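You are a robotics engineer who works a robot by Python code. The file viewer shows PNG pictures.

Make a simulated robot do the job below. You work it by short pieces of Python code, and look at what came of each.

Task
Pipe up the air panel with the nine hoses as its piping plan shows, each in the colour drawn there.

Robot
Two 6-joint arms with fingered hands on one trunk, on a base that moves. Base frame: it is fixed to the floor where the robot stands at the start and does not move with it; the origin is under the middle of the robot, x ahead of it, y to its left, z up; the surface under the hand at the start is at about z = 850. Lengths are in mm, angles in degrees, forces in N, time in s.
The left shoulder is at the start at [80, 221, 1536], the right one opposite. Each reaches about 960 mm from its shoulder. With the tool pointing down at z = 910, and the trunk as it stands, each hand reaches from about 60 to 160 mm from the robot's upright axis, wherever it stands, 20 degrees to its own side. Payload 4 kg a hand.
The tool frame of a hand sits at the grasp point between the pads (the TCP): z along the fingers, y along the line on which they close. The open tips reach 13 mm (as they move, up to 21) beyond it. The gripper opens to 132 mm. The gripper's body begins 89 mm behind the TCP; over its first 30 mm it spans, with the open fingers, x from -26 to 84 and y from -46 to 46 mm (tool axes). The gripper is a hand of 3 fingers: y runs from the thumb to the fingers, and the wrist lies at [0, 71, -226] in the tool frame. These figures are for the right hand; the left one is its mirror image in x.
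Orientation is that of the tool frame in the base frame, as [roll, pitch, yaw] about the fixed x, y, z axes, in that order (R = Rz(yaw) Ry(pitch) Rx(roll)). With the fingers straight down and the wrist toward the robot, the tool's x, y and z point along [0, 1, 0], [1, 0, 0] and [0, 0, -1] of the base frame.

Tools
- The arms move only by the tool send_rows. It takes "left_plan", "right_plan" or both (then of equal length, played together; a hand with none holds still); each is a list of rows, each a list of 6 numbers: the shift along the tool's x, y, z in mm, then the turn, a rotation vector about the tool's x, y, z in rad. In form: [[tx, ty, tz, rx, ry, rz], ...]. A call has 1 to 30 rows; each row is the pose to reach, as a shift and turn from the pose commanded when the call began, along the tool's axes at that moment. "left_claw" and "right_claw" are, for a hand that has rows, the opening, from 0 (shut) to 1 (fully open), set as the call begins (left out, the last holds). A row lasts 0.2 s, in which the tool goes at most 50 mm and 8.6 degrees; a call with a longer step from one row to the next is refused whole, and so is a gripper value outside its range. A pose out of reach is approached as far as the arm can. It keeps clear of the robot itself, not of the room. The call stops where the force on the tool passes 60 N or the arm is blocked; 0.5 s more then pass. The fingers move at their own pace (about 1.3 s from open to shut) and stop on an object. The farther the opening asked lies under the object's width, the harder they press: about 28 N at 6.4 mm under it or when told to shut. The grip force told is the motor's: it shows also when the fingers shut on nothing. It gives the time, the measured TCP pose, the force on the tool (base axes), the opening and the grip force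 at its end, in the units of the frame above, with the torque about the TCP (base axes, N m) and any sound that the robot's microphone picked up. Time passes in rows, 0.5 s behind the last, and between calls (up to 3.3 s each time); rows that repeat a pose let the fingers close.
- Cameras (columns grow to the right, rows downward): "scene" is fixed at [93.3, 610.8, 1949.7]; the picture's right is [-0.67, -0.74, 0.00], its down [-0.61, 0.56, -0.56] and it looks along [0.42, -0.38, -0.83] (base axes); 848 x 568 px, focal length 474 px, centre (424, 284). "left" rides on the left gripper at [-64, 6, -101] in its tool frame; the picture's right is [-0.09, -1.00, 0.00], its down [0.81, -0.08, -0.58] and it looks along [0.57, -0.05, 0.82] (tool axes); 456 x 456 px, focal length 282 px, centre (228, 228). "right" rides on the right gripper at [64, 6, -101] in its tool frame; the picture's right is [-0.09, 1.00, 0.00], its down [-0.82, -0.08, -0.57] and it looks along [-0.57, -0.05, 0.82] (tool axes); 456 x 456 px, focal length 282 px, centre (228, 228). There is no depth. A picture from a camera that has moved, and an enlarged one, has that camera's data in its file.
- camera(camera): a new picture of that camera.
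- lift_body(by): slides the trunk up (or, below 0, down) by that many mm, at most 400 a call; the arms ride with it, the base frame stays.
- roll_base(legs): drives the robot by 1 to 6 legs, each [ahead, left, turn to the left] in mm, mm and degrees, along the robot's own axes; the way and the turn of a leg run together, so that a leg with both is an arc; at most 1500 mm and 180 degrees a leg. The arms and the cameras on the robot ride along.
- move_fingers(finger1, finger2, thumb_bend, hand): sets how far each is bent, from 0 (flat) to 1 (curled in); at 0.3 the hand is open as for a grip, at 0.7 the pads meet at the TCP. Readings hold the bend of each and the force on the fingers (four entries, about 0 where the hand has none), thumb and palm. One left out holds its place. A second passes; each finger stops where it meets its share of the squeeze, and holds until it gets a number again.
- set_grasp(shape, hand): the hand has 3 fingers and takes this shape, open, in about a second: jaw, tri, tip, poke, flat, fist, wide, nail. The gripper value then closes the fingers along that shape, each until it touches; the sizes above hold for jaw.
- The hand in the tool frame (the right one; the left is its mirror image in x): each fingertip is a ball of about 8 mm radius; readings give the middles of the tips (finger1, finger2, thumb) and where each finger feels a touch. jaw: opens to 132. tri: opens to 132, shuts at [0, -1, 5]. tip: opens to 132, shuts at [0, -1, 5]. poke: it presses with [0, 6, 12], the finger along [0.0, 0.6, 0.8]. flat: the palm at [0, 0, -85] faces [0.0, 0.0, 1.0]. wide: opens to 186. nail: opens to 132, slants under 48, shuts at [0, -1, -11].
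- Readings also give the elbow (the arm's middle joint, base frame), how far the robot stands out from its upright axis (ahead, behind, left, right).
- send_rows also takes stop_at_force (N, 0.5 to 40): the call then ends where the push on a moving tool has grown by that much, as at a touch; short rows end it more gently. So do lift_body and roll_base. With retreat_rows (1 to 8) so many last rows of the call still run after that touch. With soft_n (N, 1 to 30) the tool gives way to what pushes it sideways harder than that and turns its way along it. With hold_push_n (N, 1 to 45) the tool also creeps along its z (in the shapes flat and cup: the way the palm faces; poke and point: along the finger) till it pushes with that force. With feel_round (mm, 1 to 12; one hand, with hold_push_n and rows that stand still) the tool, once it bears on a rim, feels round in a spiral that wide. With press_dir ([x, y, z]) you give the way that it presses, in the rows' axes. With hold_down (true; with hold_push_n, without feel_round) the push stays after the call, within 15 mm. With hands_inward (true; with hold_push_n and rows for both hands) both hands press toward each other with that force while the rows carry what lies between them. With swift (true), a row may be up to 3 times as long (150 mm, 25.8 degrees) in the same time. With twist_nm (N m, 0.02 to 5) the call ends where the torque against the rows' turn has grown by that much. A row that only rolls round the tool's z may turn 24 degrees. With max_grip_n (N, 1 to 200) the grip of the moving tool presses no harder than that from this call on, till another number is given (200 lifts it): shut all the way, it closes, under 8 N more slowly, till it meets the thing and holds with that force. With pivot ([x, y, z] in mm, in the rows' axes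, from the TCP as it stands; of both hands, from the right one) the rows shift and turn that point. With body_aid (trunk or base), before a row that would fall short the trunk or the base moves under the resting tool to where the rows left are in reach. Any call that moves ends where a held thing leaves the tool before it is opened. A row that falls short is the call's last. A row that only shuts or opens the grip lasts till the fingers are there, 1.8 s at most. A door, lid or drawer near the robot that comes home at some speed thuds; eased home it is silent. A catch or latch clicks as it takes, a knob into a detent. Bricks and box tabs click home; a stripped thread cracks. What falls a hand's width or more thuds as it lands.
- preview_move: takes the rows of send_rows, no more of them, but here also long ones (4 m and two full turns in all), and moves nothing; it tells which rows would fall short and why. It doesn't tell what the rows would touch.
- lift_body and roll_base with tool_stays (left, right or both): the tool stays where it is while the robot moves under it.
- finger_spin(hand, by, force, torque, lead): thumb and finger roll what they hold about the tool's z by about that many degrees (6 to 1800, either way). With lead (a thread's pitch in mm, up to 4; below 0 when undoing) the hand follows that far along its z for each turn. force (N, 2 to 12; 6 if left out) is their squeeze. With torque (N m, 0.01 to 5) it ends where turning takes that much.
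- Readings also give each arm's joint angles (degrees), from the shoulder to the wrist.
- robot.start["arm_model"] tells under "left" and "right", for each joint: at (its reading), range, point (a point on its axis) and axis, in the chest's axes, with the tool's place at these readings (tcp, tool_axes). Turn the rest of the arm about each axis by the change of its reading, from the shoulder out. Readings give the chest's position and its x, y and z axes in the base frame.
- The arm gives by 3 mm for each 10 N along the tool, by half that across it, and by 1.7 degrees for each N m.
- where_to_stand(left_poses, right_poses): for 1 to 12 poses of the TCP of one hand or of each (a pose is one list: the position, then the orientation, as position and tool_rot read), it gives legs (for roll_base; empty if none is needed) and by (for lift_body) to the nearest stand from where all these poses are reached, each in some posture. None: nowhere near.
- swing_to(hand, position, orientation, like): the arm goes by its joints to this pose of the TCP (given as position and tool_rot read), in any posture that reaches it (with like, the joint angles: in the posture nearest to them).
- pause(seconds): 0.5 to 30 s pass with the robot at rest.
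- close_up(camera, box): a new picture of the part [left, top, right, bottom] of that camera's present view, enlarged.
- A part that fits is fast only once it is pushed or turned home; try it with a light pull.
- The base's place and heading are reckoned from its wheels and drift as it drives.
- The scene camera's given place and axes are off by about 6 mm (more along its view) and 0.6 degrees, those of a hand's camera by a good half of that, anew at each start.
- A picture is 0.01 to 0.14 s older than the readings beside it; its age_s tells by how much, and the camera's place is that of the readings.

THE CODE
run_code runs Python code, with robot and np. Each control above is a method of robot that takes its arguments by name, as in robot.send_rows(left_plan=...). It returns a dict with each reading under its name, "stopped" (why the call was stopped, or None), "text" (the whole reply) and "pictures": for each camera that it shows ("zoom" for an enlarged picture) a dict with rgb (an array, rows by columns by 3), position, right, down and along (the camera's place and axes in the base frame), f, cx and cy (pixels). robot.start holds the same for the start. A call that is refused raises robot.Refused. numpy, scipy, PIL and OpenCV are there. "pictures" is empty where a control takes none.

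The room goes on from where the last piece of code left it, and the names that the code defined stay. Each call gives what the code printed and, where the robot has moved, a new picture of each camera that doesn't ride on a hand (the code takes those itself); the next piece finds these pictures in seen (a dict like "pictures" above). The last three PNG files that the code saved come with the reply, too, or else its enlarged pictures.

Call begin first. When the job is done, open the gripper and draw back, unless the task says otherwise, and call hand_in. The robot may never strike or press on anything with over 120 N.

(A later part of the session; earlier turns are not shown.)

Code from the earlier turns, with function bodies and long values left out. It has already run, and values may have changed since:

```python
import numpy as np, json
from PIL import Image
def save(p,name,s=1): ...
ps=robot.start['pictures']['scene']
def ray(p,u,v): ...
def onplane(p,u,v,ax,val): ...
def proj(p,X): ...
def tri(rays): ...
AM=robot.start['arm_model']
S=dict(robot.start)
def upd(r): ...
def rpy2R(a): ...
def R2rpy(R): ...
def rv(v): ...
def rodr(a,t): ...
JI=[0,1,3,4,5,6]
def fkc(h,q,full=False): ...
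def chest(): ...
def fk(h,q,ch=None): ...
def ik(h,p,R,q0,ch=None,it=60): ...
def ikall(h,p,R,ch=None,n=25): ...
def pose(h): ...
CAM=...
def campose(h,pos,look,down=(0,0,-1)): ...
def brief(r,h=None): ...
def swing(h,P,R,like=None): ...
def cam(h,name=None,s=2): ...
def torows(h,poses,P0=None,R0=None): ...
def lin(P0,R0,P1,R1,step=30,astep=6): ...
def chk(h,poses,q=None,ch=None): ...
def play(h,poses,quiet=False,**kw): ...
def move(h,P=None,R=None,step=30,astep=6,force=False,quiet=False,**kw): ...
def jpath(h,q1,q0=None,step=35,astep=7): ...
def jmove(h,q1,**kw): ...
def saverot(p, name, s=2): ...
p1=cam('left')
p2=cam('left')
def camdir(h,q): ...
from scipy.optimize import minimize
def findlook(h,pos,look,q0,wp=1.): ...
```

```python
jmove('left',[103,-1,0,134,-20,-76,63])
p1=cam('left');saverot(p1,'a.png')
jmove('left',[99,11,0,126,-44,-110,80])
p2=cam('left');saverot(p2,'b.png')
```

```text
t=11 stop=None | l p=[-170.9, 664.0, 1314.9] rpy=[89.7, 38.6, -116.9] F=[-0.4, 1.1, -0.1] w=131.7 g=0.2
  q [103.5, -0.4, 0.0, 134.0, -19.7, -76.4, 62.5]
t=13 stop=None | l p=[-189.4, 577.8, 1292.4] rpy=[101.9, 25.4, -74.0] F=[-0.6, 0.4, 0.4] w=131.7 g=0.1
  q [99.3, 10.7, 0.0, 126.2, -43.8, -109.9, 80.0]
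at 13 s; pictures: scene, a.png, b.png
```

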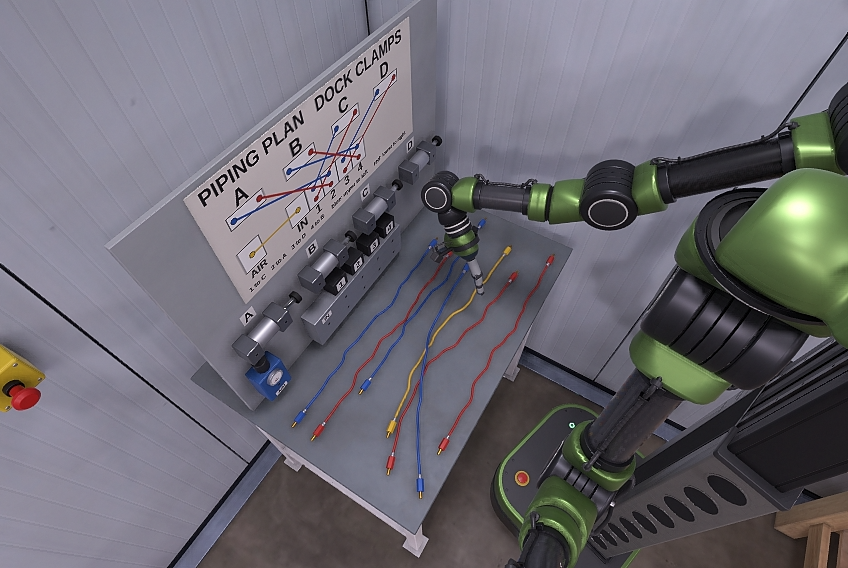

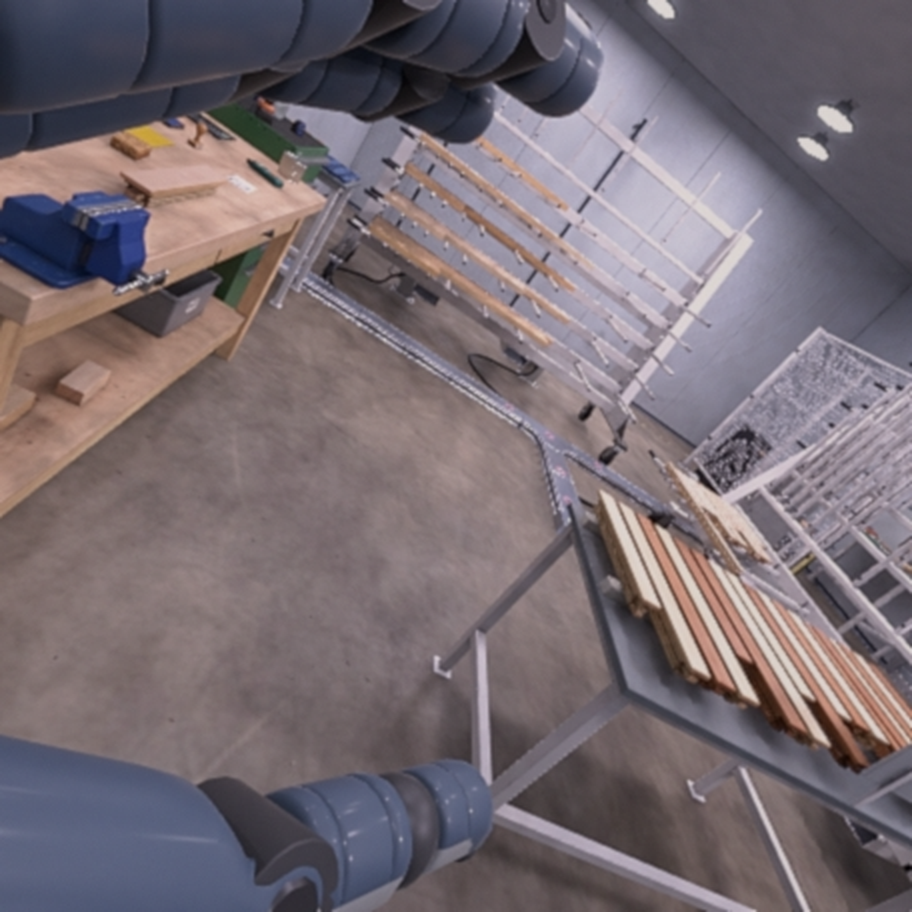

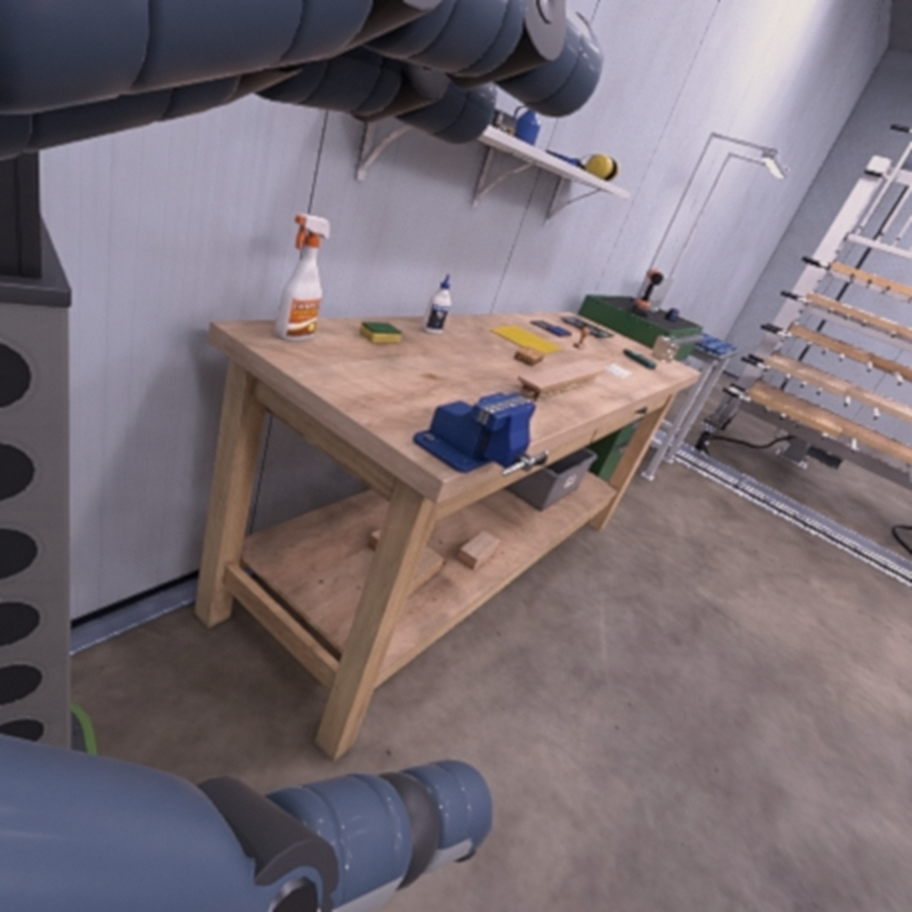

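```python
TH=np.radians(16.6)
def RZ(a): return np.array([[np.cos(a),-np.sin(a),0],[np.sin(a),np.cos(a),0],[0,0,1]])
B=RZ(TH)   # panel frame -> base
def toP(X): return B.T@np.array(X,float)
def toB(X): return B@np.array(X,float)
for n,X in dict(panelBL=[655,658,850],tFL=[193,542,850],tFR=[443,-298,850],tBL=[830,722,850],wall=[937,730,0]).items(): print(n,toP(X))
for pos,look in [((780,720,1200),(0.15,-1,-.7)),((250,650,950),(.7,-.7,-.6))]:
    q=findlook('left',toB(pos),toB(look),np.array([60,10,0,100,0,-80,0]),1);print(q,[toP(x) for x in camdir('left',q)])
```

```text
panelBL [815.68 443.45 850.  ]
tFL [339.8  464.27 850.  ]
tFR [ 339.4  -412.14  850.  ]
tBL [1001.67  454.79  850.  ]
wall [1106.5   431.89    0.  ]
[ 61.72  65.55   0.    14.46  65.79 -67.71 104.95] [array([ 741.01,  681.52, 1216.29]), array([ 0.13, -0.81, -0.57]), array([-0.35, -0.58,  0.74]), array([ 757.02,  588.65, 1143.59])]
[ -73.17  -62.      0.     37.49  160.    -64.07 -140.96] [array([ 57.24, 560.2 , 972.54]), array([ 0.5 , -0.63, -0.59]), array([ 0.59,  0.75, -0.3 ]), array([114.33, 480.57, 904.97])]
at 13 s; pictures: none, as the robot has not moved
```

```python
q1=[80,50,0,50,20,-75,95];q2=[66,62,0,22,66,-72,105]
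for P,R in (jpath('left',q1)+jpath('left',q2,q1))[::3]:print(toP(P),toP(R[:,2]))
```

```text
[  -3.91  637.12 1282.46] [-0.96  0.16 -0.22]
[  53.82  720.94 1248.7 ] [-0.89  0.32 -0.32]
[ 127.56  789.97 1213.33] [-0.78  0.44 -0.44]
[ 217.11  840.46 1178.65] [-0.63  0.52 -0.58]
[ 317.01  866.72 1149.46] [-0.45  0.53 -0.72]
[ 422.63  866.5  1130.05] [-0.25  0.47 -0.85]
[ 491.61  842.38 1120.78] [-0.11  0.37 -0.92]
[ 577.77  780.95 1114.01] [ 0.07  0.18 -0.98]
[ 654.87  708.69 1122.46] [ 0.22 -0.05 -0.97]
[ 721.85  629.94 1146.56] [ 0.34 -0.3  -0.89]
at 13 s; pictures: none, as the robot has not moved
```

```python
jmove('left',q1)
p1=cam('left');saverot(p1,'a.png')
jmove('left',q2)
p2=cam('left');saverot(p2,'b.png');print(toP(p2['position']))
```

```text
t=17 stop=None | l p=[195.6, 956.0, 1126.4] rpy=[163.7, 22.1, -89.4] F=[-1.1, -0.2, -0.1] w=131.7 g=0.1
  q [80.4, 49.2, 0.0, 51.8, 20.2, -76.0, 95.0]
t=20 stop=None | l p=[516.2, 812.7, 1150.2] rpy=[-155.3, -12.3, -91.1] F=[-0.2, -0.6, 0.1] w=131.7 g=0.0
  q [66.3, 62.7, 0.0, 21.2, 66.1, -72.3, 104.8]
[ 707.42  723.66 1222.9 ]
at 20 s; pictures: scene, a.png, b.png
```

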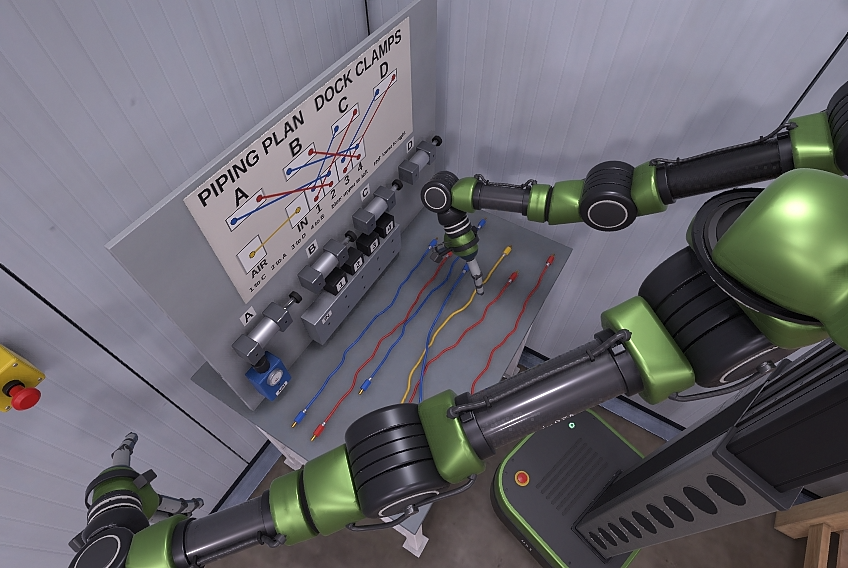

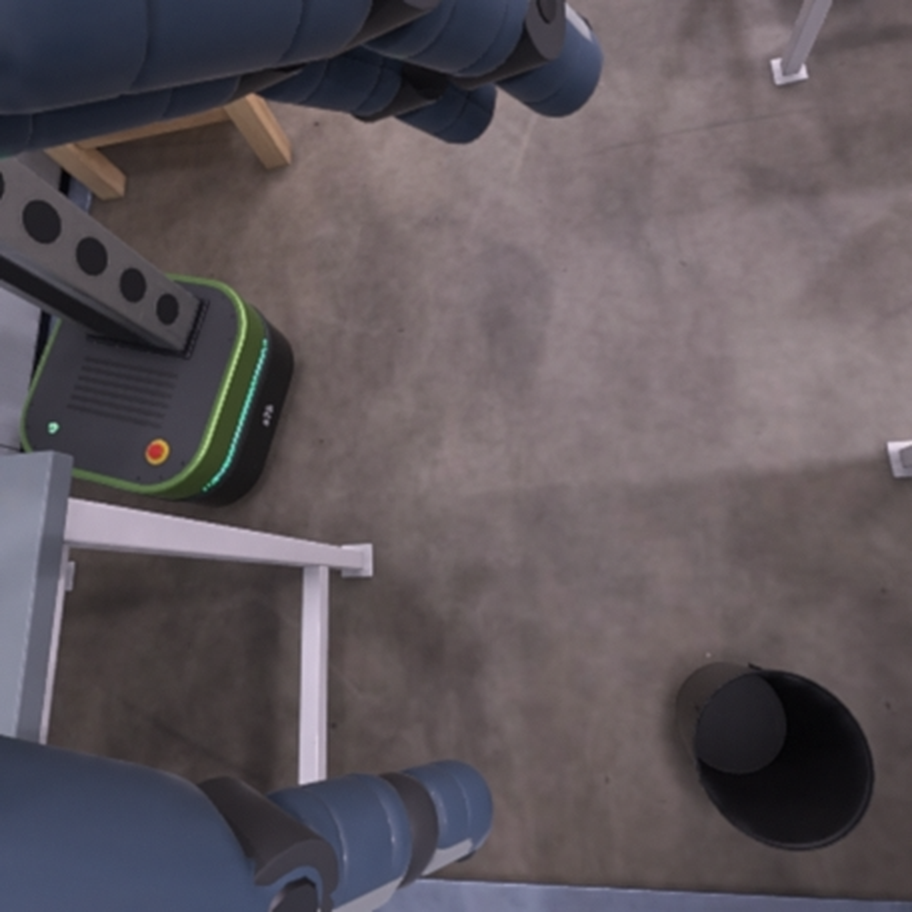

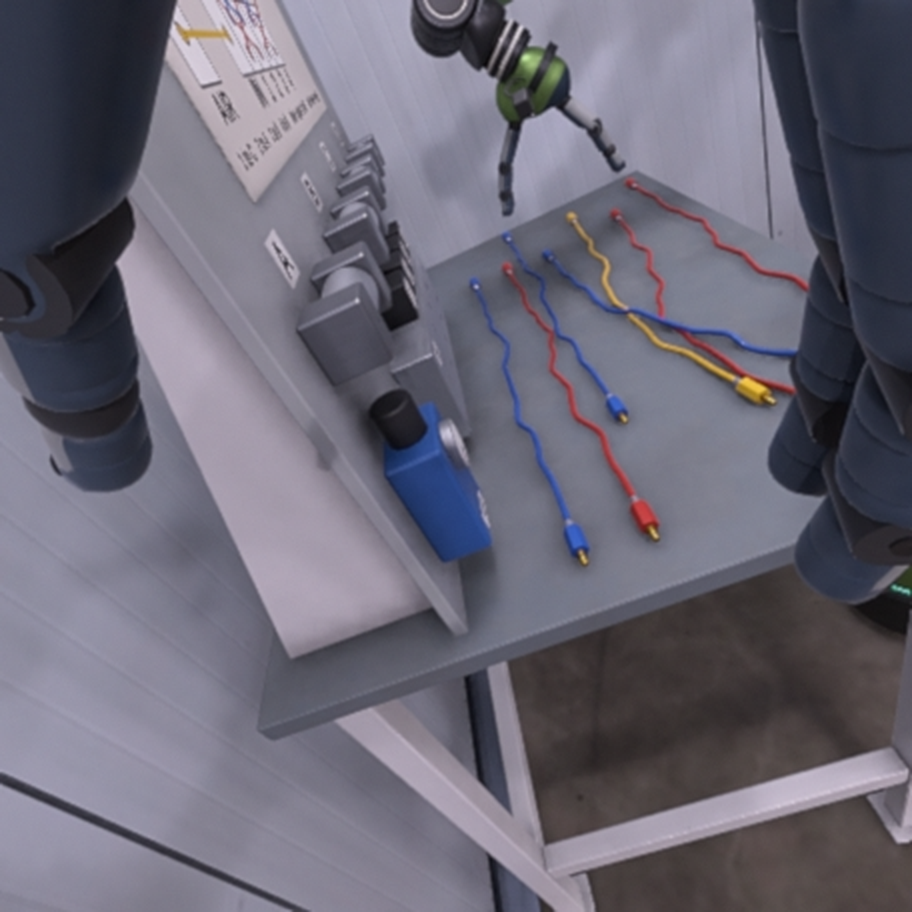

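```python
def rayP(p,u,v):
    o,d=ray(p,u,v);return B.T@o,B.T@d
def onP(p,u,v,ax,val):
    o,d=rayP(p,u,v);return o+d*(val-o[ax])/d[ax]
print(onP(ps,113,247,0,816),onP(ps,437,0,0,816),onP(ps,185,196,0,816),onP(ps,408,17,0,816))
for pos,look in [((880,520,1600),(0.1,-.55,-1)),((880,560,1500),(0.1,-.7,-1)),((850,250,1650),(0.15,-.2,-1))]:
  for q0 in ([60,80,0,10,60,-70,105],[40,90,0,10,0,-70,0],[40,90,0,10,0,-70,170]):
    q=findlook('left',toB(pos),toB(look),np.array(q0),1);print(q,[toP(x) for x in camdir('left',q)])
```

```text
[ 816.    436.1  1460.94] [ 816.   -412.23 1430.97] [ 816.    316.57 1451.28] [ 816.   -291.69 1445.46]
[ 48.17  82.56   0.    34.46  65.   -85.45  94.24] [array([ 881.51,  520.86, 1600.28]), array([ 0.09, -0.48, -0.87]), array([-0.89, -0.44,  0.15]), array([ 896.46,  467.14, 1495.12])]
[ 49.65  94.84   0.     6.    72.46 -87.5   70.34] [array([ 879.37,  519.4 , 1599.29]), array([ 0.09, -0.48, -0.87]), array([-0.96, -0.27,  0.05]), array([ 895.01,  464.88, 1494.65])]
[ 38.26  96.97   0.    14.58  15.7  -67.96 149.59] [array([ 878.01,  518.95, 1599.47]), array([ 0.09, -0.48, -0.87]), array([-0.07, -0.88,  0.48]), array([ 887.69,  466.96, 1492.84])]
[ 49.85  77.91   0.    28.94  64.88 -78.03  95.96] [array([ 881.54,  560.99, 1500.12]), array([ 0.08, -0.57, -0.82]), array([-0.79, -0.53,  0.29]), array([ 895.1,  496.8, 1400.8])]
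[ 51.19  87.67   0.     6.    73.15 -79.89  75.13] [array([ 878.5,  558.9, 1499.5]), array([ 0.08, -0.57, -0.82]), array([-0.89, -0.42,  0.2 ]), array([ 892.82,  494.2 , 1400.62])]
[ 42.42  89.03   0.    15.24  25.72 -64.12 143.27] [array([ 876.34,  557.84, 1499.74]), array([ 0.08, -0.57, -0.82]), array([-0.11, -0.82,  0.56]), array([ 885.58,  494.68, 1399.28])]
[  32.21   72.44    0.     64.98   67.37 -107.6    79.62] [array([ 851.81,  250.43, 1650.58]), array([ 0.15, -0.19, -0.97]), array([-0.95,  0.24, -0.19]), array([ 874.87,  227.06, 1536.17])]
[  33.09   99.28    0.      6.     62.64 -111.     34.85] [array([ 876.38,  251.76, 1651.8 ]), array([ 0.15, -0.19, -0.97]), array([-0.78,  0.58, -0.23]), array([ 899.04,  226.26, 1537.77])]
[ 12.11  80.55   0.    55.89 -21.87 -89.89 168.  ] [array([ 852.2 ,  250.47, 1650.7 ]), array([ 0.15, -0.19, -0.97]), array([ 0.07, -0.98,  0.21]), array([ 867.97,  232.9 , 1534.04])]
at 20 s; pictures: none, as the robot has not moved
```

```python
def armpts(h,q,ch=None):
    c,C=ch or chest();P,R,pts,axs=fkc(h,q,True);P=c+C@P;R=C@R;pts=c+pts@C.T
    tips=[P+R@np.array(t) for t in ([0,84,13],[0,-84,13],CAM[h][0])]
    return dict(elbow=toP(pts[3]),wrist=toP(pts[5]),f=toP(tips[0]),t=toP(tips[1]),cam=toP(tips[2]))
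q3=findlook('left',toB((880,520,1690)),toB((0.1,-.35,-1)),np.array([38,97,0,14,15,-68,150]),1)
print(q3)
q2b=q3.copy();q2b[0]=66
q0=np.array(S['left_joint angles'])
for a,b in((q0,q2b),(q2b,q3)):
    for t in np.linspace(0,1,5):print(armpts('left',a+(b-a)*t))
```

```text
[ 39.   102.22   0.    15.39  19.03 -69.38 134.37]
{'elbow': array([ 368.86,  457.93, 1397.36]), 'wrist': array([ 586.13,  714.11, 1322.57]), 'f': array([ 655.13,  641.93, 1105.43]), 't': array([ 804.91,  609.35, 1174.19]), 'cam': array([ 706.38,  721.23, 1224.97])}
{'elbow': array([ 381.29,  471.85, 1459.54]), 'wrist': array([ 603.65,  733.34, 1434.79]), 'f': array([ 654.25,  697.35, 1204.  ]), 't': array([ 811.87,  666.28, 1253.13]), 'cam': array([ 712.74,  762.62, 1328.6 ])}
{'elbow': array([ 386.65,  477.42, 1523.99]), 'wrist': array([ 609.3 ,  738.55, 1549.82]), 'f': array([ 644.15,  741.65, 1313.4 ]), 't': array([ 807.61,  721.74, 1346.73]), 'cam': array([ 705.79,  794.66, 1442.23])}
{'elbow': array([ 384.76,  474.48, 1588.81]), 'wrist': array([ 602.89,  729.62, 1664.66]), 'f': array([ 624.14,  771.72, 1430.37]), 't': array([ 790.34,  770.99, 1454.88]), 'cam': array([ 684.78,  813.96, 1563.58])}
{'elbow': array([ 375.67,  463.14, 1652.07]), 'wrist': array([ 584.53,  706.8 , 1776.3 ]), 'f': array([ 593.8 ,  785.55, 1550.85]), 't': array([ 758.27,  809.06, 1575.77]), 'cam': array([ 649.24,  817.47, 1689.11])}
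{'elbow': array([ 375.67,  463.14, 1652.07]), 'wrist': array([ 584.53,  706.8 , 1776.3 ]), 'f': array([ 593.8 ,  785.55, 1550.85]), 't': array([ 758.27,  809.06, 1575.77]), 'cam': array([ 649.24,  817.47, 1689.11])}
{'elbow': array([ 406.03,  433.83, 1652.09]), 'wrist': array([ 642.07,  651.29, 1776.33]), 'f': array([ 660.57,  728.36, 1550.87]), 't': array([ 826.66,  732.39, 1575.82]), 'cam': array([ 719.34,  753.56, 1689.13])}
{'elbow': array([ 432.74,  401.17, 1652.11]), 'wrist': array([ 692.67,  589.39, 1776.37]), 'f': array([ 720.15,  663.73, 1550.91]), 't': array([ 885.55,  648.21, 1575.9 ]), 'cam': array([ 781.45,  681.87, 1689.18])}
{'elbow': array([ 455.43,  365.59, 1652.15]), 'wrist': array([ 735.66,  521.98, 1776.44]), 'f': array([ 771.72,  592.54, 1550.97]), 't': array([ 934.15,  557.7 , 1575.99]), 'cam': array([ 834.7 ,  603.37, 1689.25])}
{'elbow': array([ 473.78,  327.59, 1652.19]), 'wrist': array([ 770.42,  449.98, 1776.52]), 'f': array([ 814.57,  515.78, 1551.05]), 't': array([ 971.77,  462.09, 1576.11]), 'cam': array([ 878.36,  519.15, 1689.34])}
at 20 s; pictures: none, as the robot has not moved
```

```python
jmove('left',q2b);jmove('left',q3)
p2=cam('left','a.png');print(toP(p2['position']))
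```

```text
t=24 stop=None | l p=[421.1, 954.5, 1575.3] rpy=[-171.4, 18.5, -62.8] F=[-0.4, -0.4, -0.8] w=131.7 g=0.0
  q [66.2, 102.3, 0.0, 15.6, 19.3, -69.9, 134.1]
t=26 stop=None | l p=[713.6, 717.9, 1574.3] rpy=[-170.7, 18.7, -88.8] F=[-0.8, 0.0, -0.7] w=131.7 g=0.1
  q [39.1, 97.2, 0.0, 26.4, 18.2, -74.5, 136.6]
[ 876.13  519.14 1689.8 ]
at 26 s; pictures: scene, a.png
```

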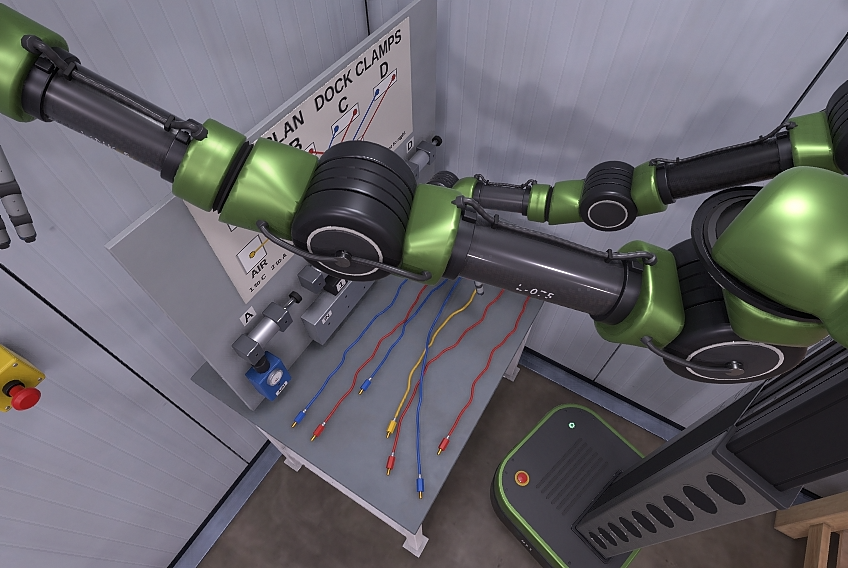

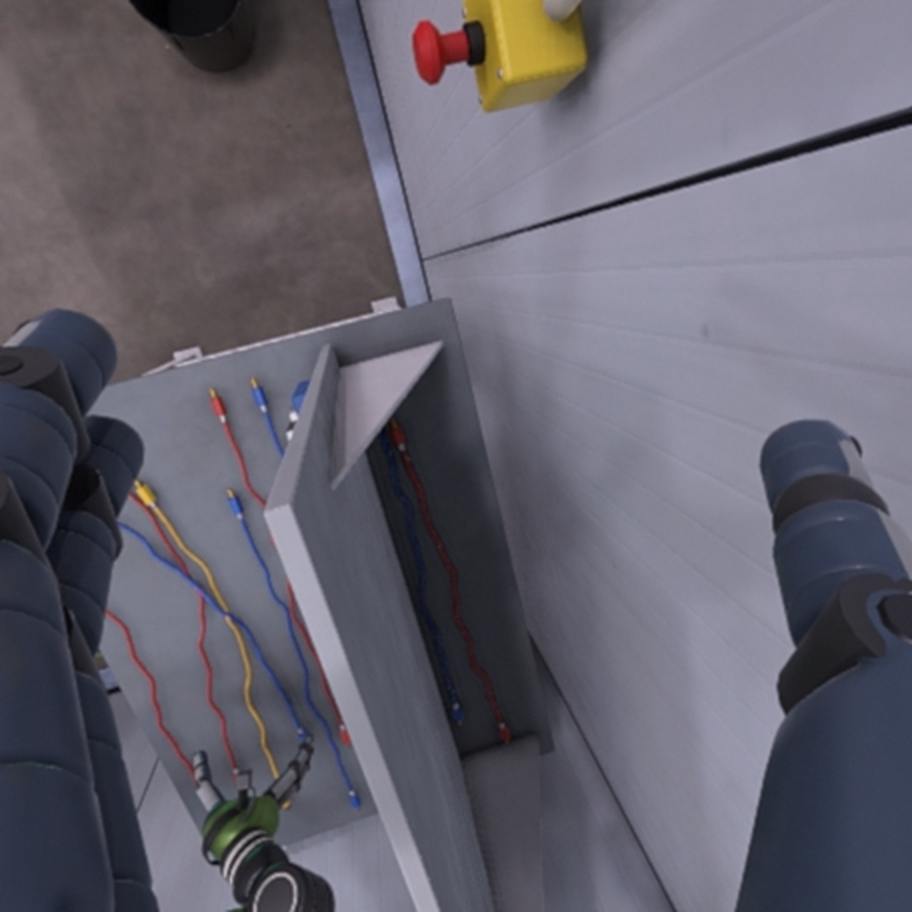

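```python
pb1=p2
r=robot.close_up(camera='left',box=[150,140,270,260]);z1=r['pictures']['zoom'];
def bright(p,name,g=0.6,s=1):
    a=(255*(p['rgb']/255.)**g).astype(np.uint8);im=Image.fromarray(a)
    if s!=1: im=im.resize((int(im.width*s),int(im.height*s)),Image.LANCZOS)
    im.save(name)
bright(z1,'a.png',s=2);print(z1['rgb'].shape)
r=robot.close_up(camera='left',box=[180,280,300,400]);z2=r['pictures']['zoom'];bright(z2,'b.png',s=2)
for n,(u,v) in dict(tBL=(451,299),gus=(443,342),pan=(331,345),red=(398,435),blue=(385,432),redR=(505,735),blueR=(458,715),tBR=(553,750)).items():print(n,onP(pb1,u/2,v/2,2,850))
print(onP(pb1,425/2,260/2,2,0))
```

```text
(456, 456, 3)
tBL [1014.41  463.42  850.  ]
gus [988.33 406.32 850.  ]
pan [829.33 442.54 850.  ]
red [887.06 286.81 850.  ]
blue [869.22 296.88 850.  ]
redR [ 929.53 -341.06  850.  ]
blueR [ 854.74 -260.4   850.  ]
tBR [1013.5  -415.77  850.  ]
[1106.06  529.09    0.  ]
at 26 s; pictures: a.png, b.png
```

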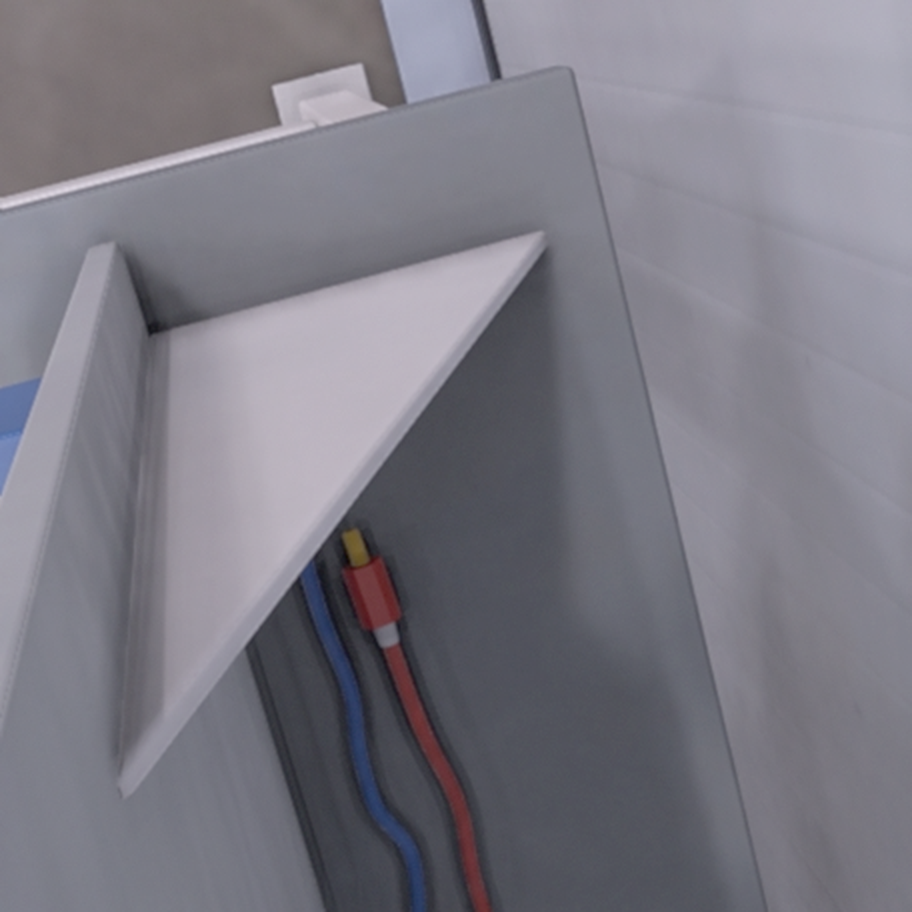

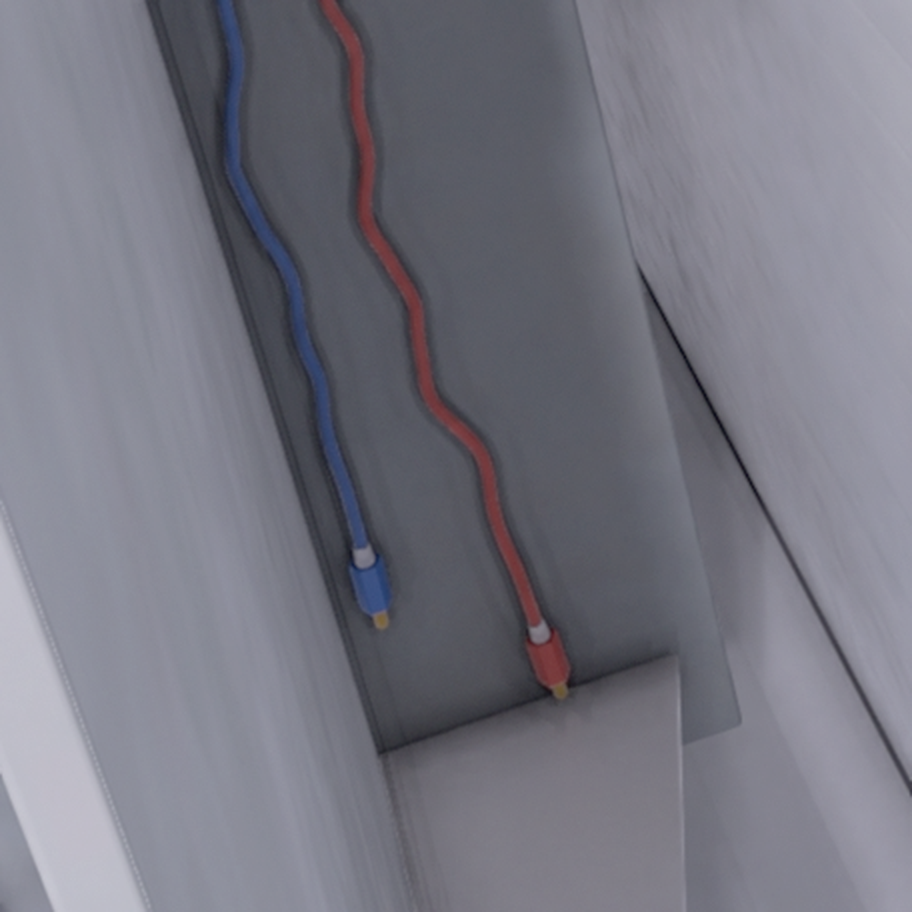

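```python
print('gusset top',onP(pb1,333/2,487/2,1,402))
print('estop knob',tri([rayP(pb1,418/2,52/2),rayP(ps,27,400)]))
print('estop box corner',tri([rayP(pb1,483/2,108/2),rayP(ps,45,378)]))
print('bucket base',onP(pb1,215/2,45/2,2,0))
print('panel top',tri([rayP(pb1,266/2,512/2),rayP(ps,113,249)]),tri([rayP(pb1,290/2,506/2),rayP(ps,107,244)]))
jmove('left',q2b)
q4=[45,20,0,110,0,-100,90]
q0=np.array(S['left_joint angles'])
for t in np.linspace(0,1,5):print(armpts('left',q0+(np.array(q4)-q0)*t))
```

```text
gusset top [ 832.07  402.   1344.42]
estop knob (array([ 973.64,  662.56, 1193.84]), [5.334706802879643, 5.334706802879488])
estop box corner (array([1029.44,  627.01, 1144.46]), [5.443103531336354, 5.4431035313365355])
bucket base [ 724.62 1125.74    0.  ]
panel top (array([ 816.75,  437.69, 1457.74]), [0.14624309409714556, 0.1462430940971947]) (array([ 827.47,  437.49, 1460.23]), [0.8223080574983531, 0.8223080574984262])
t=29 stop=None | l p=[424.0, 954.9, 1573.9] rpy=[-171.2, 18.6, -62.9] F=[-0.3, 0.5, -0.2] w=131.7 g=0.1
  q [66.0, 103.9, 0.0, 11.9, 19.6, -67.7, 133.2]
{'elbow': array([ 372.62,  460.1 , 1660.97]), 'wrist': array([ 584.  ,  706.58, 1774.99]), 'f': array([ 593.98,  785.9 , 1549.77]), 't': array([ 758.64,  807.92, 1574.78]), 'cam': array([ 649.67,  816.93, 1688.13])}
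{'elbow': array([ 411.83,  452.89, 1525.48]), 'wrist': array([ 639.35,  673.66, 1659.38]), 'f': array([ 630.39,  783.81, 1447.48]), 't': array([ 797.65,  768.65, 1443.12]), 'cam': array([ 713.08,  781.11, 1575.39])}
{'elbow': array([ 412.7 ,  409.26, 1391.23]), 'wrist': array([ 652.52,  602.71, 1544.51]), 'f': array([ 636.19,  742.79, 1351.55]), 't': array([ 793.46,  695.78, 1315.75]), 'cam': array([ 734.53,  704.81, 1461.53])}
{'elbow': array([ 369.62,  342.2 , 1276.02]), 'wrist': array([ 617.72,  507.34, 1448.08]), 'f': array([ 604.6 ,  673.11, 1276.42]), 't': array([ 741.4 ,  601.67, 1210.04]), 'cam': array([ 707.09,  601.88, 1363.76])}
{'elbow': array([ 285.13,  267.93, 1195.09]), 'wrist': array([ 537.41,  404.37, 1385.29]), 'f': array([ 536.01,  589.51, 1234.15]), 't': array([ 644.58,  501.84, 1140.61]), 'cam': array([ 632.25,  489.63, 1297.15])}
at 29 s; pictures: scene
```

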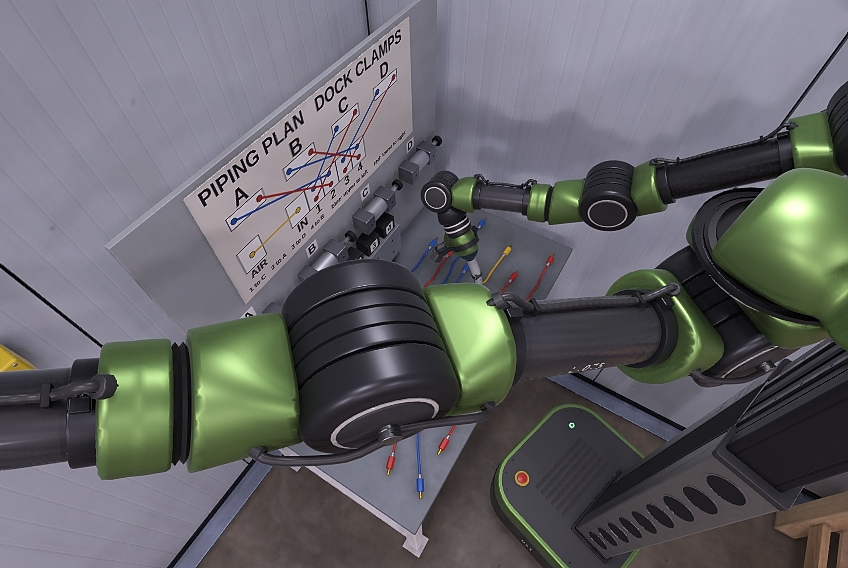

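```python
jmove('left',q4)
q5=findlook('left',toB((540,230,1120)),toB((1,0,-.45)),np.array([20,0,0,120,0,-90,-90]),1)
print(q5,camdir('left',q5))
for t in np.linspace(0,1,5):print(armpts('left',np.array(q4)+(q5-np.array(q4))*t))
print(armpts('right',S['right_joint angles']))
```

```text
t=33 stop=None | l p=[416.4, 678.9, 1196.2] rpy=[140.4, 30.0, -134.6] F=[0.1, 0.2, 1.0] w=131.7 g=0.0
  q [44.7, 19.7, 0.0, 110.7, 0.1, -100.1, 90.6]
[ 24.75   4.8    0.   110.1  -12.7  -93.79 -72.61] (array([ 451.47,  374.79, 1120.09]), array([ 0.87,  0.26, -0.41]), array([0.14, 0.68, 0.72]), array([ 555.11,  401.08, 1067.79]))
{'elbow': array([ 285.64,  268.12, 1195.93]), 'wrist': array([ 537.82,  404.42, 1386.35]), 'f': array([ 536.47,  589.69, 1235.36]), 't': array([ 645.09,  502.11, 1141.8 ]), 'cam': array([ 632.69,  489.77, 1298.32])}
{'elbow': array([ 270.96,  246.04, 1185.84]), 'wrist': array([ 545.12,  364.29, 1356.97]), 'f': array([ 649.  ,  555.48, 1258.07]), 't': array([ 666.38,  462.47, 1119.24]), 'cam': array([ 663.78,  404.04, 1265.48])}
{'elbow': array([ 253.07,  227.03, 1177.29]), 'wrist': array([ 546.68,  323.97, 1328.39]), 'f': array([ 740.1 ,  436.22, 1244.04]), 't': array([ 678.88,  406.3 , 1090.47]), 'cam': array([ 652.84,  314.58, 1215.83])}
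{'elbow': array([ 232.52,  211.56, 1170.32]), 'wrist': array([ 542.57,  284.34, 1300.72]), 'f': array([ 751.68,  277.46, 1185.24]), 't': array([ 670.64,  343.93, 1053.94]), 'cam': array([ 603.42,  251.23, 1162.07])}
{'elbow': array([ 209.88,  199.98, 1164.95]), 'wrist': array([ 532.96,  246.24, 1274.1 ]), 'f': array([ 668.68,  151.15, 1101.94]), 't': array([ 638.96,  291.25, 1014.12]), 'cam': array([ 539.73,  230.19, 1120.09])}
{'elbow': array([ 305.55, -167.67, 1303.9 ]), 'wrist': array([ 629.34,  -94.68, 1213.12]), 'f': array([641.93, -98.96, 974.53]), 't': array([480.94, -50.93, 974.56]), 'cam': array([ 585.93,  -15.32, 1087.26])}
at 33 s; pictures: scene
```

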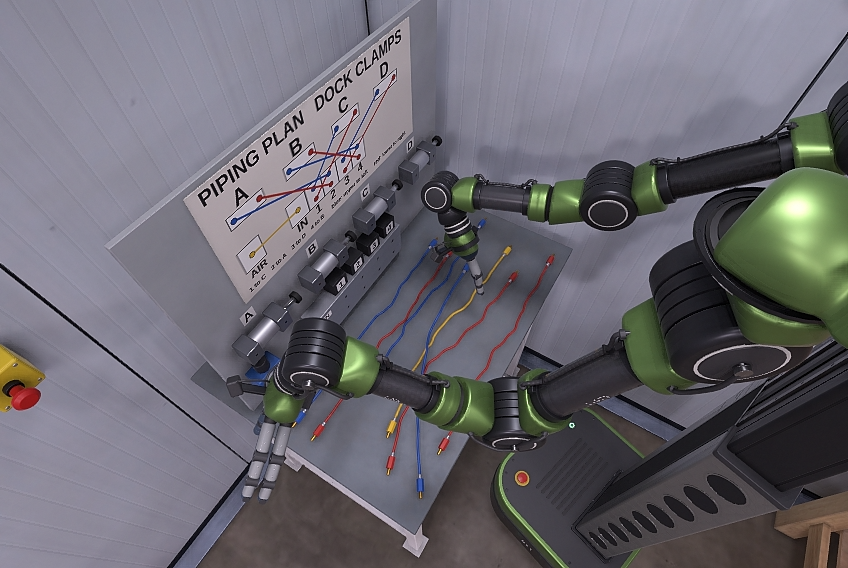

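```python
jmove('left',[50,0,0,125,0,-105,0]);jmove('left',[40,0,0,120,-10,-100,-72]);jmove('left',q5)
pf1=cam('left','a.png')
```

```text
t=36 stop=None | l p=[398.9, 605.0, 1150.2] rpy=[120.2, 0.0, 139.6] F=[-0.5, 0.0, -0.1] w=131.7 g=0.1
  q [50.7, -0.5, 0.0, 125.7, 0.4, -105.1, -0.7]
t=39 stop=None | l p=[465.5, 481.5, 1092.7] rpy=[142.5, -22.1, 61.2] F=[0.0, 0.6, -0.1] w=131.7 g=0.1
  q [39.7, -0.2, 0.0, 120.5, -10.5, -100.1, -71.6]
t=41 stop=None | l p=[551.8, 397.6, 1069.0] rpy=[144.7, -23.9, 44.8] F=[0.2, -1.2, -0.1] w=131.7 g=0.1
  q [24.7, 3.9, 0.0, 111.5, -12.6, -94.1, -72.3]
at 41 s; pictures: scene, a.png
```

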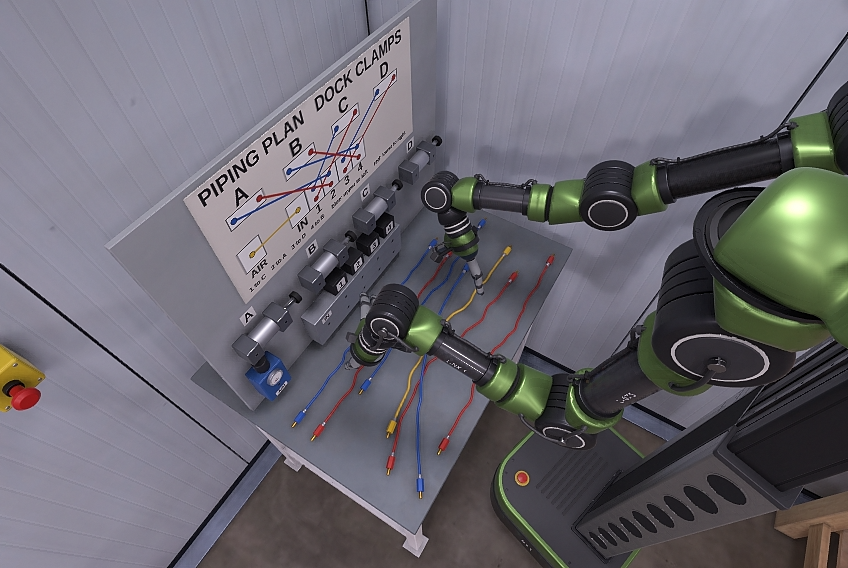

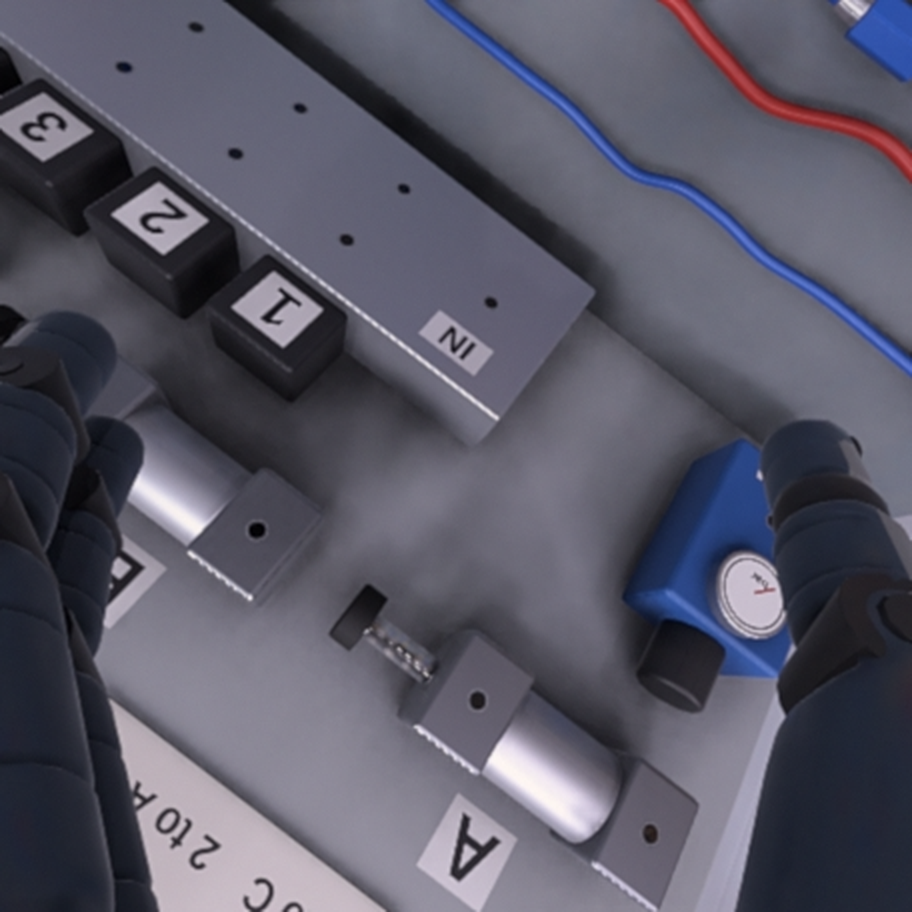

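```python
zs=robot.close_up(camera='scene', box=[220,220,420,410])['pictures']['zoom']
sc=dict(IN=(451,310),u1=(502,229),l1=(510,259),u2=(551,170),l2=(557,201),u3=(597,115),l3=(601,148),AL=(236,403),AR=(322,305),BL=(422,190))
hc=dict(IN=(490,302),u1=(347,240),l1=(404,188),u2=(235,153),l2=(300,107),u3=(124,67),l3=(195,27),BL=(257,529),AR=(477,700),AL=(650,833))
for k in sc:
    X,e=tri([rayP(zs,*sc[k]),rayP(pf1,hc[k][0]/2,hc[k][1]/2)]);print(k,X,np.round(e,1))
for k,uv in dict(u4=(641,62),l4=(643,95),AIR=(301,490),BR=(495,109)).items():print(k,onP(zs,*uv,0,768))
z=robot.close_up(camera='scene', box=[340,120,460,240])['pictures']['zoom'];save(z,'a.png')
z=robot.close_up(camera='left', box=[90,230,166,306])['pictures']['zoom'];save(z,'b.png')
z=robot.close_up(camera='scene', box=[370,410,460,505])['pictures']['zoom'];save(z,'c.png')
```

```text
IN [749.88 195.97 951.52] [0.4 0.4]
u1 [749.18 125.61 974.9 ] [2.5 2.5]
l1 [746.07 127.07 933.4 ] [1.8 1.8]
u2 [751.89  56.64 972.27] [4.1 4.1]
l2 [749.51  58.41 929.36] [3.8 3.8]
u3 [754.63 -13.09 969.38] [5.2 5.2]
l3 [751.41  -9.57 927.14] [4.7 4.7]
AL [ 759.33  377.28 1095.46] [1.2 1.2]
AR [ 757.84  291.66 1096.75] [0.3 0.3]
BL [ 757.58  183.14 1097.85] [2.2 2.2]
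u4 [ 768.   -108.95  935.03]
l4 [ 768.   -107.62  887.16]
AIR [768.   370.29 917.55]
BR [ 768.     82.78 1078.07]
at 41 s; pictures: a.png, b.png, c.png
```

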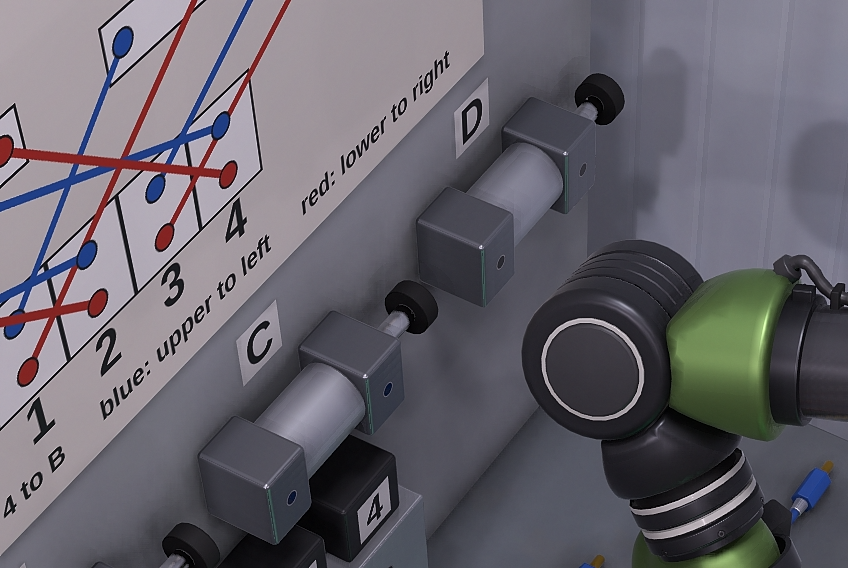

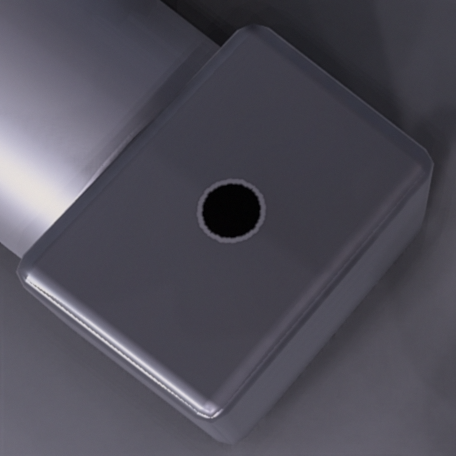

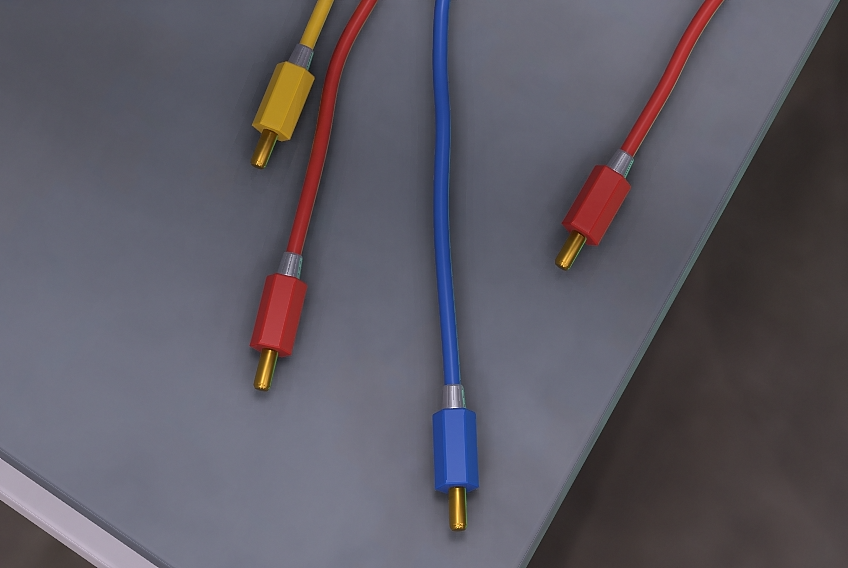

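```python
pts=[onP(z,u,v,2,858) for u,v in [(454,385),(455,409),(457,486),(459,530),(434,450),(478,450),(450,505),(467,505),(444,370),(459,370)]]
print([round(float(np.linalg.norm(pts[i]-pts[j])),1) for i,j in((0,1),(1,2),(2,3),(4,5),(6,7),(8,9))])
def still(h,n=1,**kw):
    return upd(robot.send_rows(**{h+'_plan':[[0]*6]*n},**kw))
def claw(h,v,n=1,**kw):
    return still(h,n,**{h+'_claw':v},**kw)
ims=[]
for sh in('jaw','tri','tip','nail'):
    r=upd(robot.set_grasp(shape=sh,hand='left'))
    for v in(.3,.12):
        r=claw('left',v);print(sh,v,r['left_grip_width'],r['left_fingertips'],r['left_bend'])
    ims.append(cam('left')['rgb'])
Image.fromarray(np.vstack([np.hstack(ims[:2]),np.hstack(ims[2:])])).save('a.png')
print(r['text'])
```

```text
[8.3, 26.2, 14.6, 15.9, 6.1, 5.5]
jaw 0.3 39.2 [[-11.4, 28.0, 5.3], [11.5, 27.8, 5.3], [-0.1, -27.9, 4.1]] [0.58, 0.58, 0.58]
jaw 0.12 17.4 [[-12.4, 16.5, 5.1], [12.3, 15.4, 5.0], [0.0, -17.4, 3.1]] [0.65, 0.65, 0.65]
tri 0.3 39.4 [[-11.3, 28.0, 5.0], [11.4, 28.4, 5.1], [0.2, -27.7, 4.0]] [0.58, 0.58, 0.58]
tri 0.12 15.9 [[-11.3, 15.5, 4.5], [11.2, 15.3, 4.9], [-0.7, -16.1, 4.0]] [0.66, 0.66, 0.65]
tip 0.3 40.4 [[-12.2, 28.0, 4.7], [12.0, 27.3, 5.0], [-0.2, -28.6, 4.2]] [0.58, 0.58, 0.58]
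tip 0.12 16.3 [[-12.4, 15.8, 4.7], [11.2, 16.1, 4.8], [0.3, -16.9, 3.5]] [0.65, 0.65, 0.65]
nail 0.3 38.3 [[-12.4, 27.3, -10.6], [12.1, 26.5, -11.3], [0.1, -27.7, -12.0]] [0.63, 0.63, 0.48]
nail 0.12 16.2 [[-12.1, 15.5, -11.0], [11.3, 16.6, -10.9], [-0.2, -15.6, -13.1]] [0.71, 0.71, 0.51]
time_s: 59.2
left_position: [552.1, 397.9, 1069.0]
left_tool_rot: [144.7, -23.9, 44.8]
left_ft_force: [0.6, 0.1, 0.1]
left_mean force: [-0.02, 0.02, 0.04]
left_wrist_torque: [-0.01, -0.01, 0.04]
left_grip_width: 16.2
left_grasp_force: 0.0
left_shape: nail
left_bend: [0.71, 0.71, 0.51]
left_finger forces: [0.0, 0.0, 0.0, 0.0, 0.0, 0.0]
left_fingertips: [[-12.1, 15.5, -11.0], [11.3, 16.6, -10.9], [-0.2, -15.6, -13.1]]
left_joint angles: [24.7, 3.9, 0.0, 111.5, -12.6, -94.1, -72.3]
left_elbow: [133.8, 246.8, 1164.4]
right_position: [562.1, 88.0, 985.1]
right_tool_rot: [-179.9, 0.1, 89.9]
right_ft_force: [-0.1, -0.1, -0.4]
right_mean force: [-0.05, -0.17, -0.03]
right_wrist_torque: [-0.05, -0.03, -0.02]
right_grip_width: 131.9
right_grasp_force: 0.0
right_shape: jaw
right_bend: [0.3, 0.3, 0.3]
right_finger forces: [0.1, 0.2, 0.0, 0.0, 0.0, 0.0]
right_fingertips: [[11.9, 74.0, 4.8], [-11.6, 74.0, 5.0], [-0.2, -75.5, 3.8]]
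right_joint angles: [-29.4, 46.3, 0.0, 34.8, 20.4, -115.8, 32.5]
right_elbow: [336.3, -75.2, 1305.5]
left joints allow a turn about the tool's z of: [90.0, -40.0]
trunk travel left (down, up): [-789.0, 51.0]
robot x, y, heading: [1.4, -3.9, 0.0]
stands out: [698.0, 290.0, 468.0, 316.0]
chest position: [3.8, 0.7, 1535.7]
chest axes: [[1.0, 0.0, -0.0027], [0.0, 1.0, -0.0012], [0.0027, 0.0012, 1.0]]
at 59 s; pictures: scene, a.png
```

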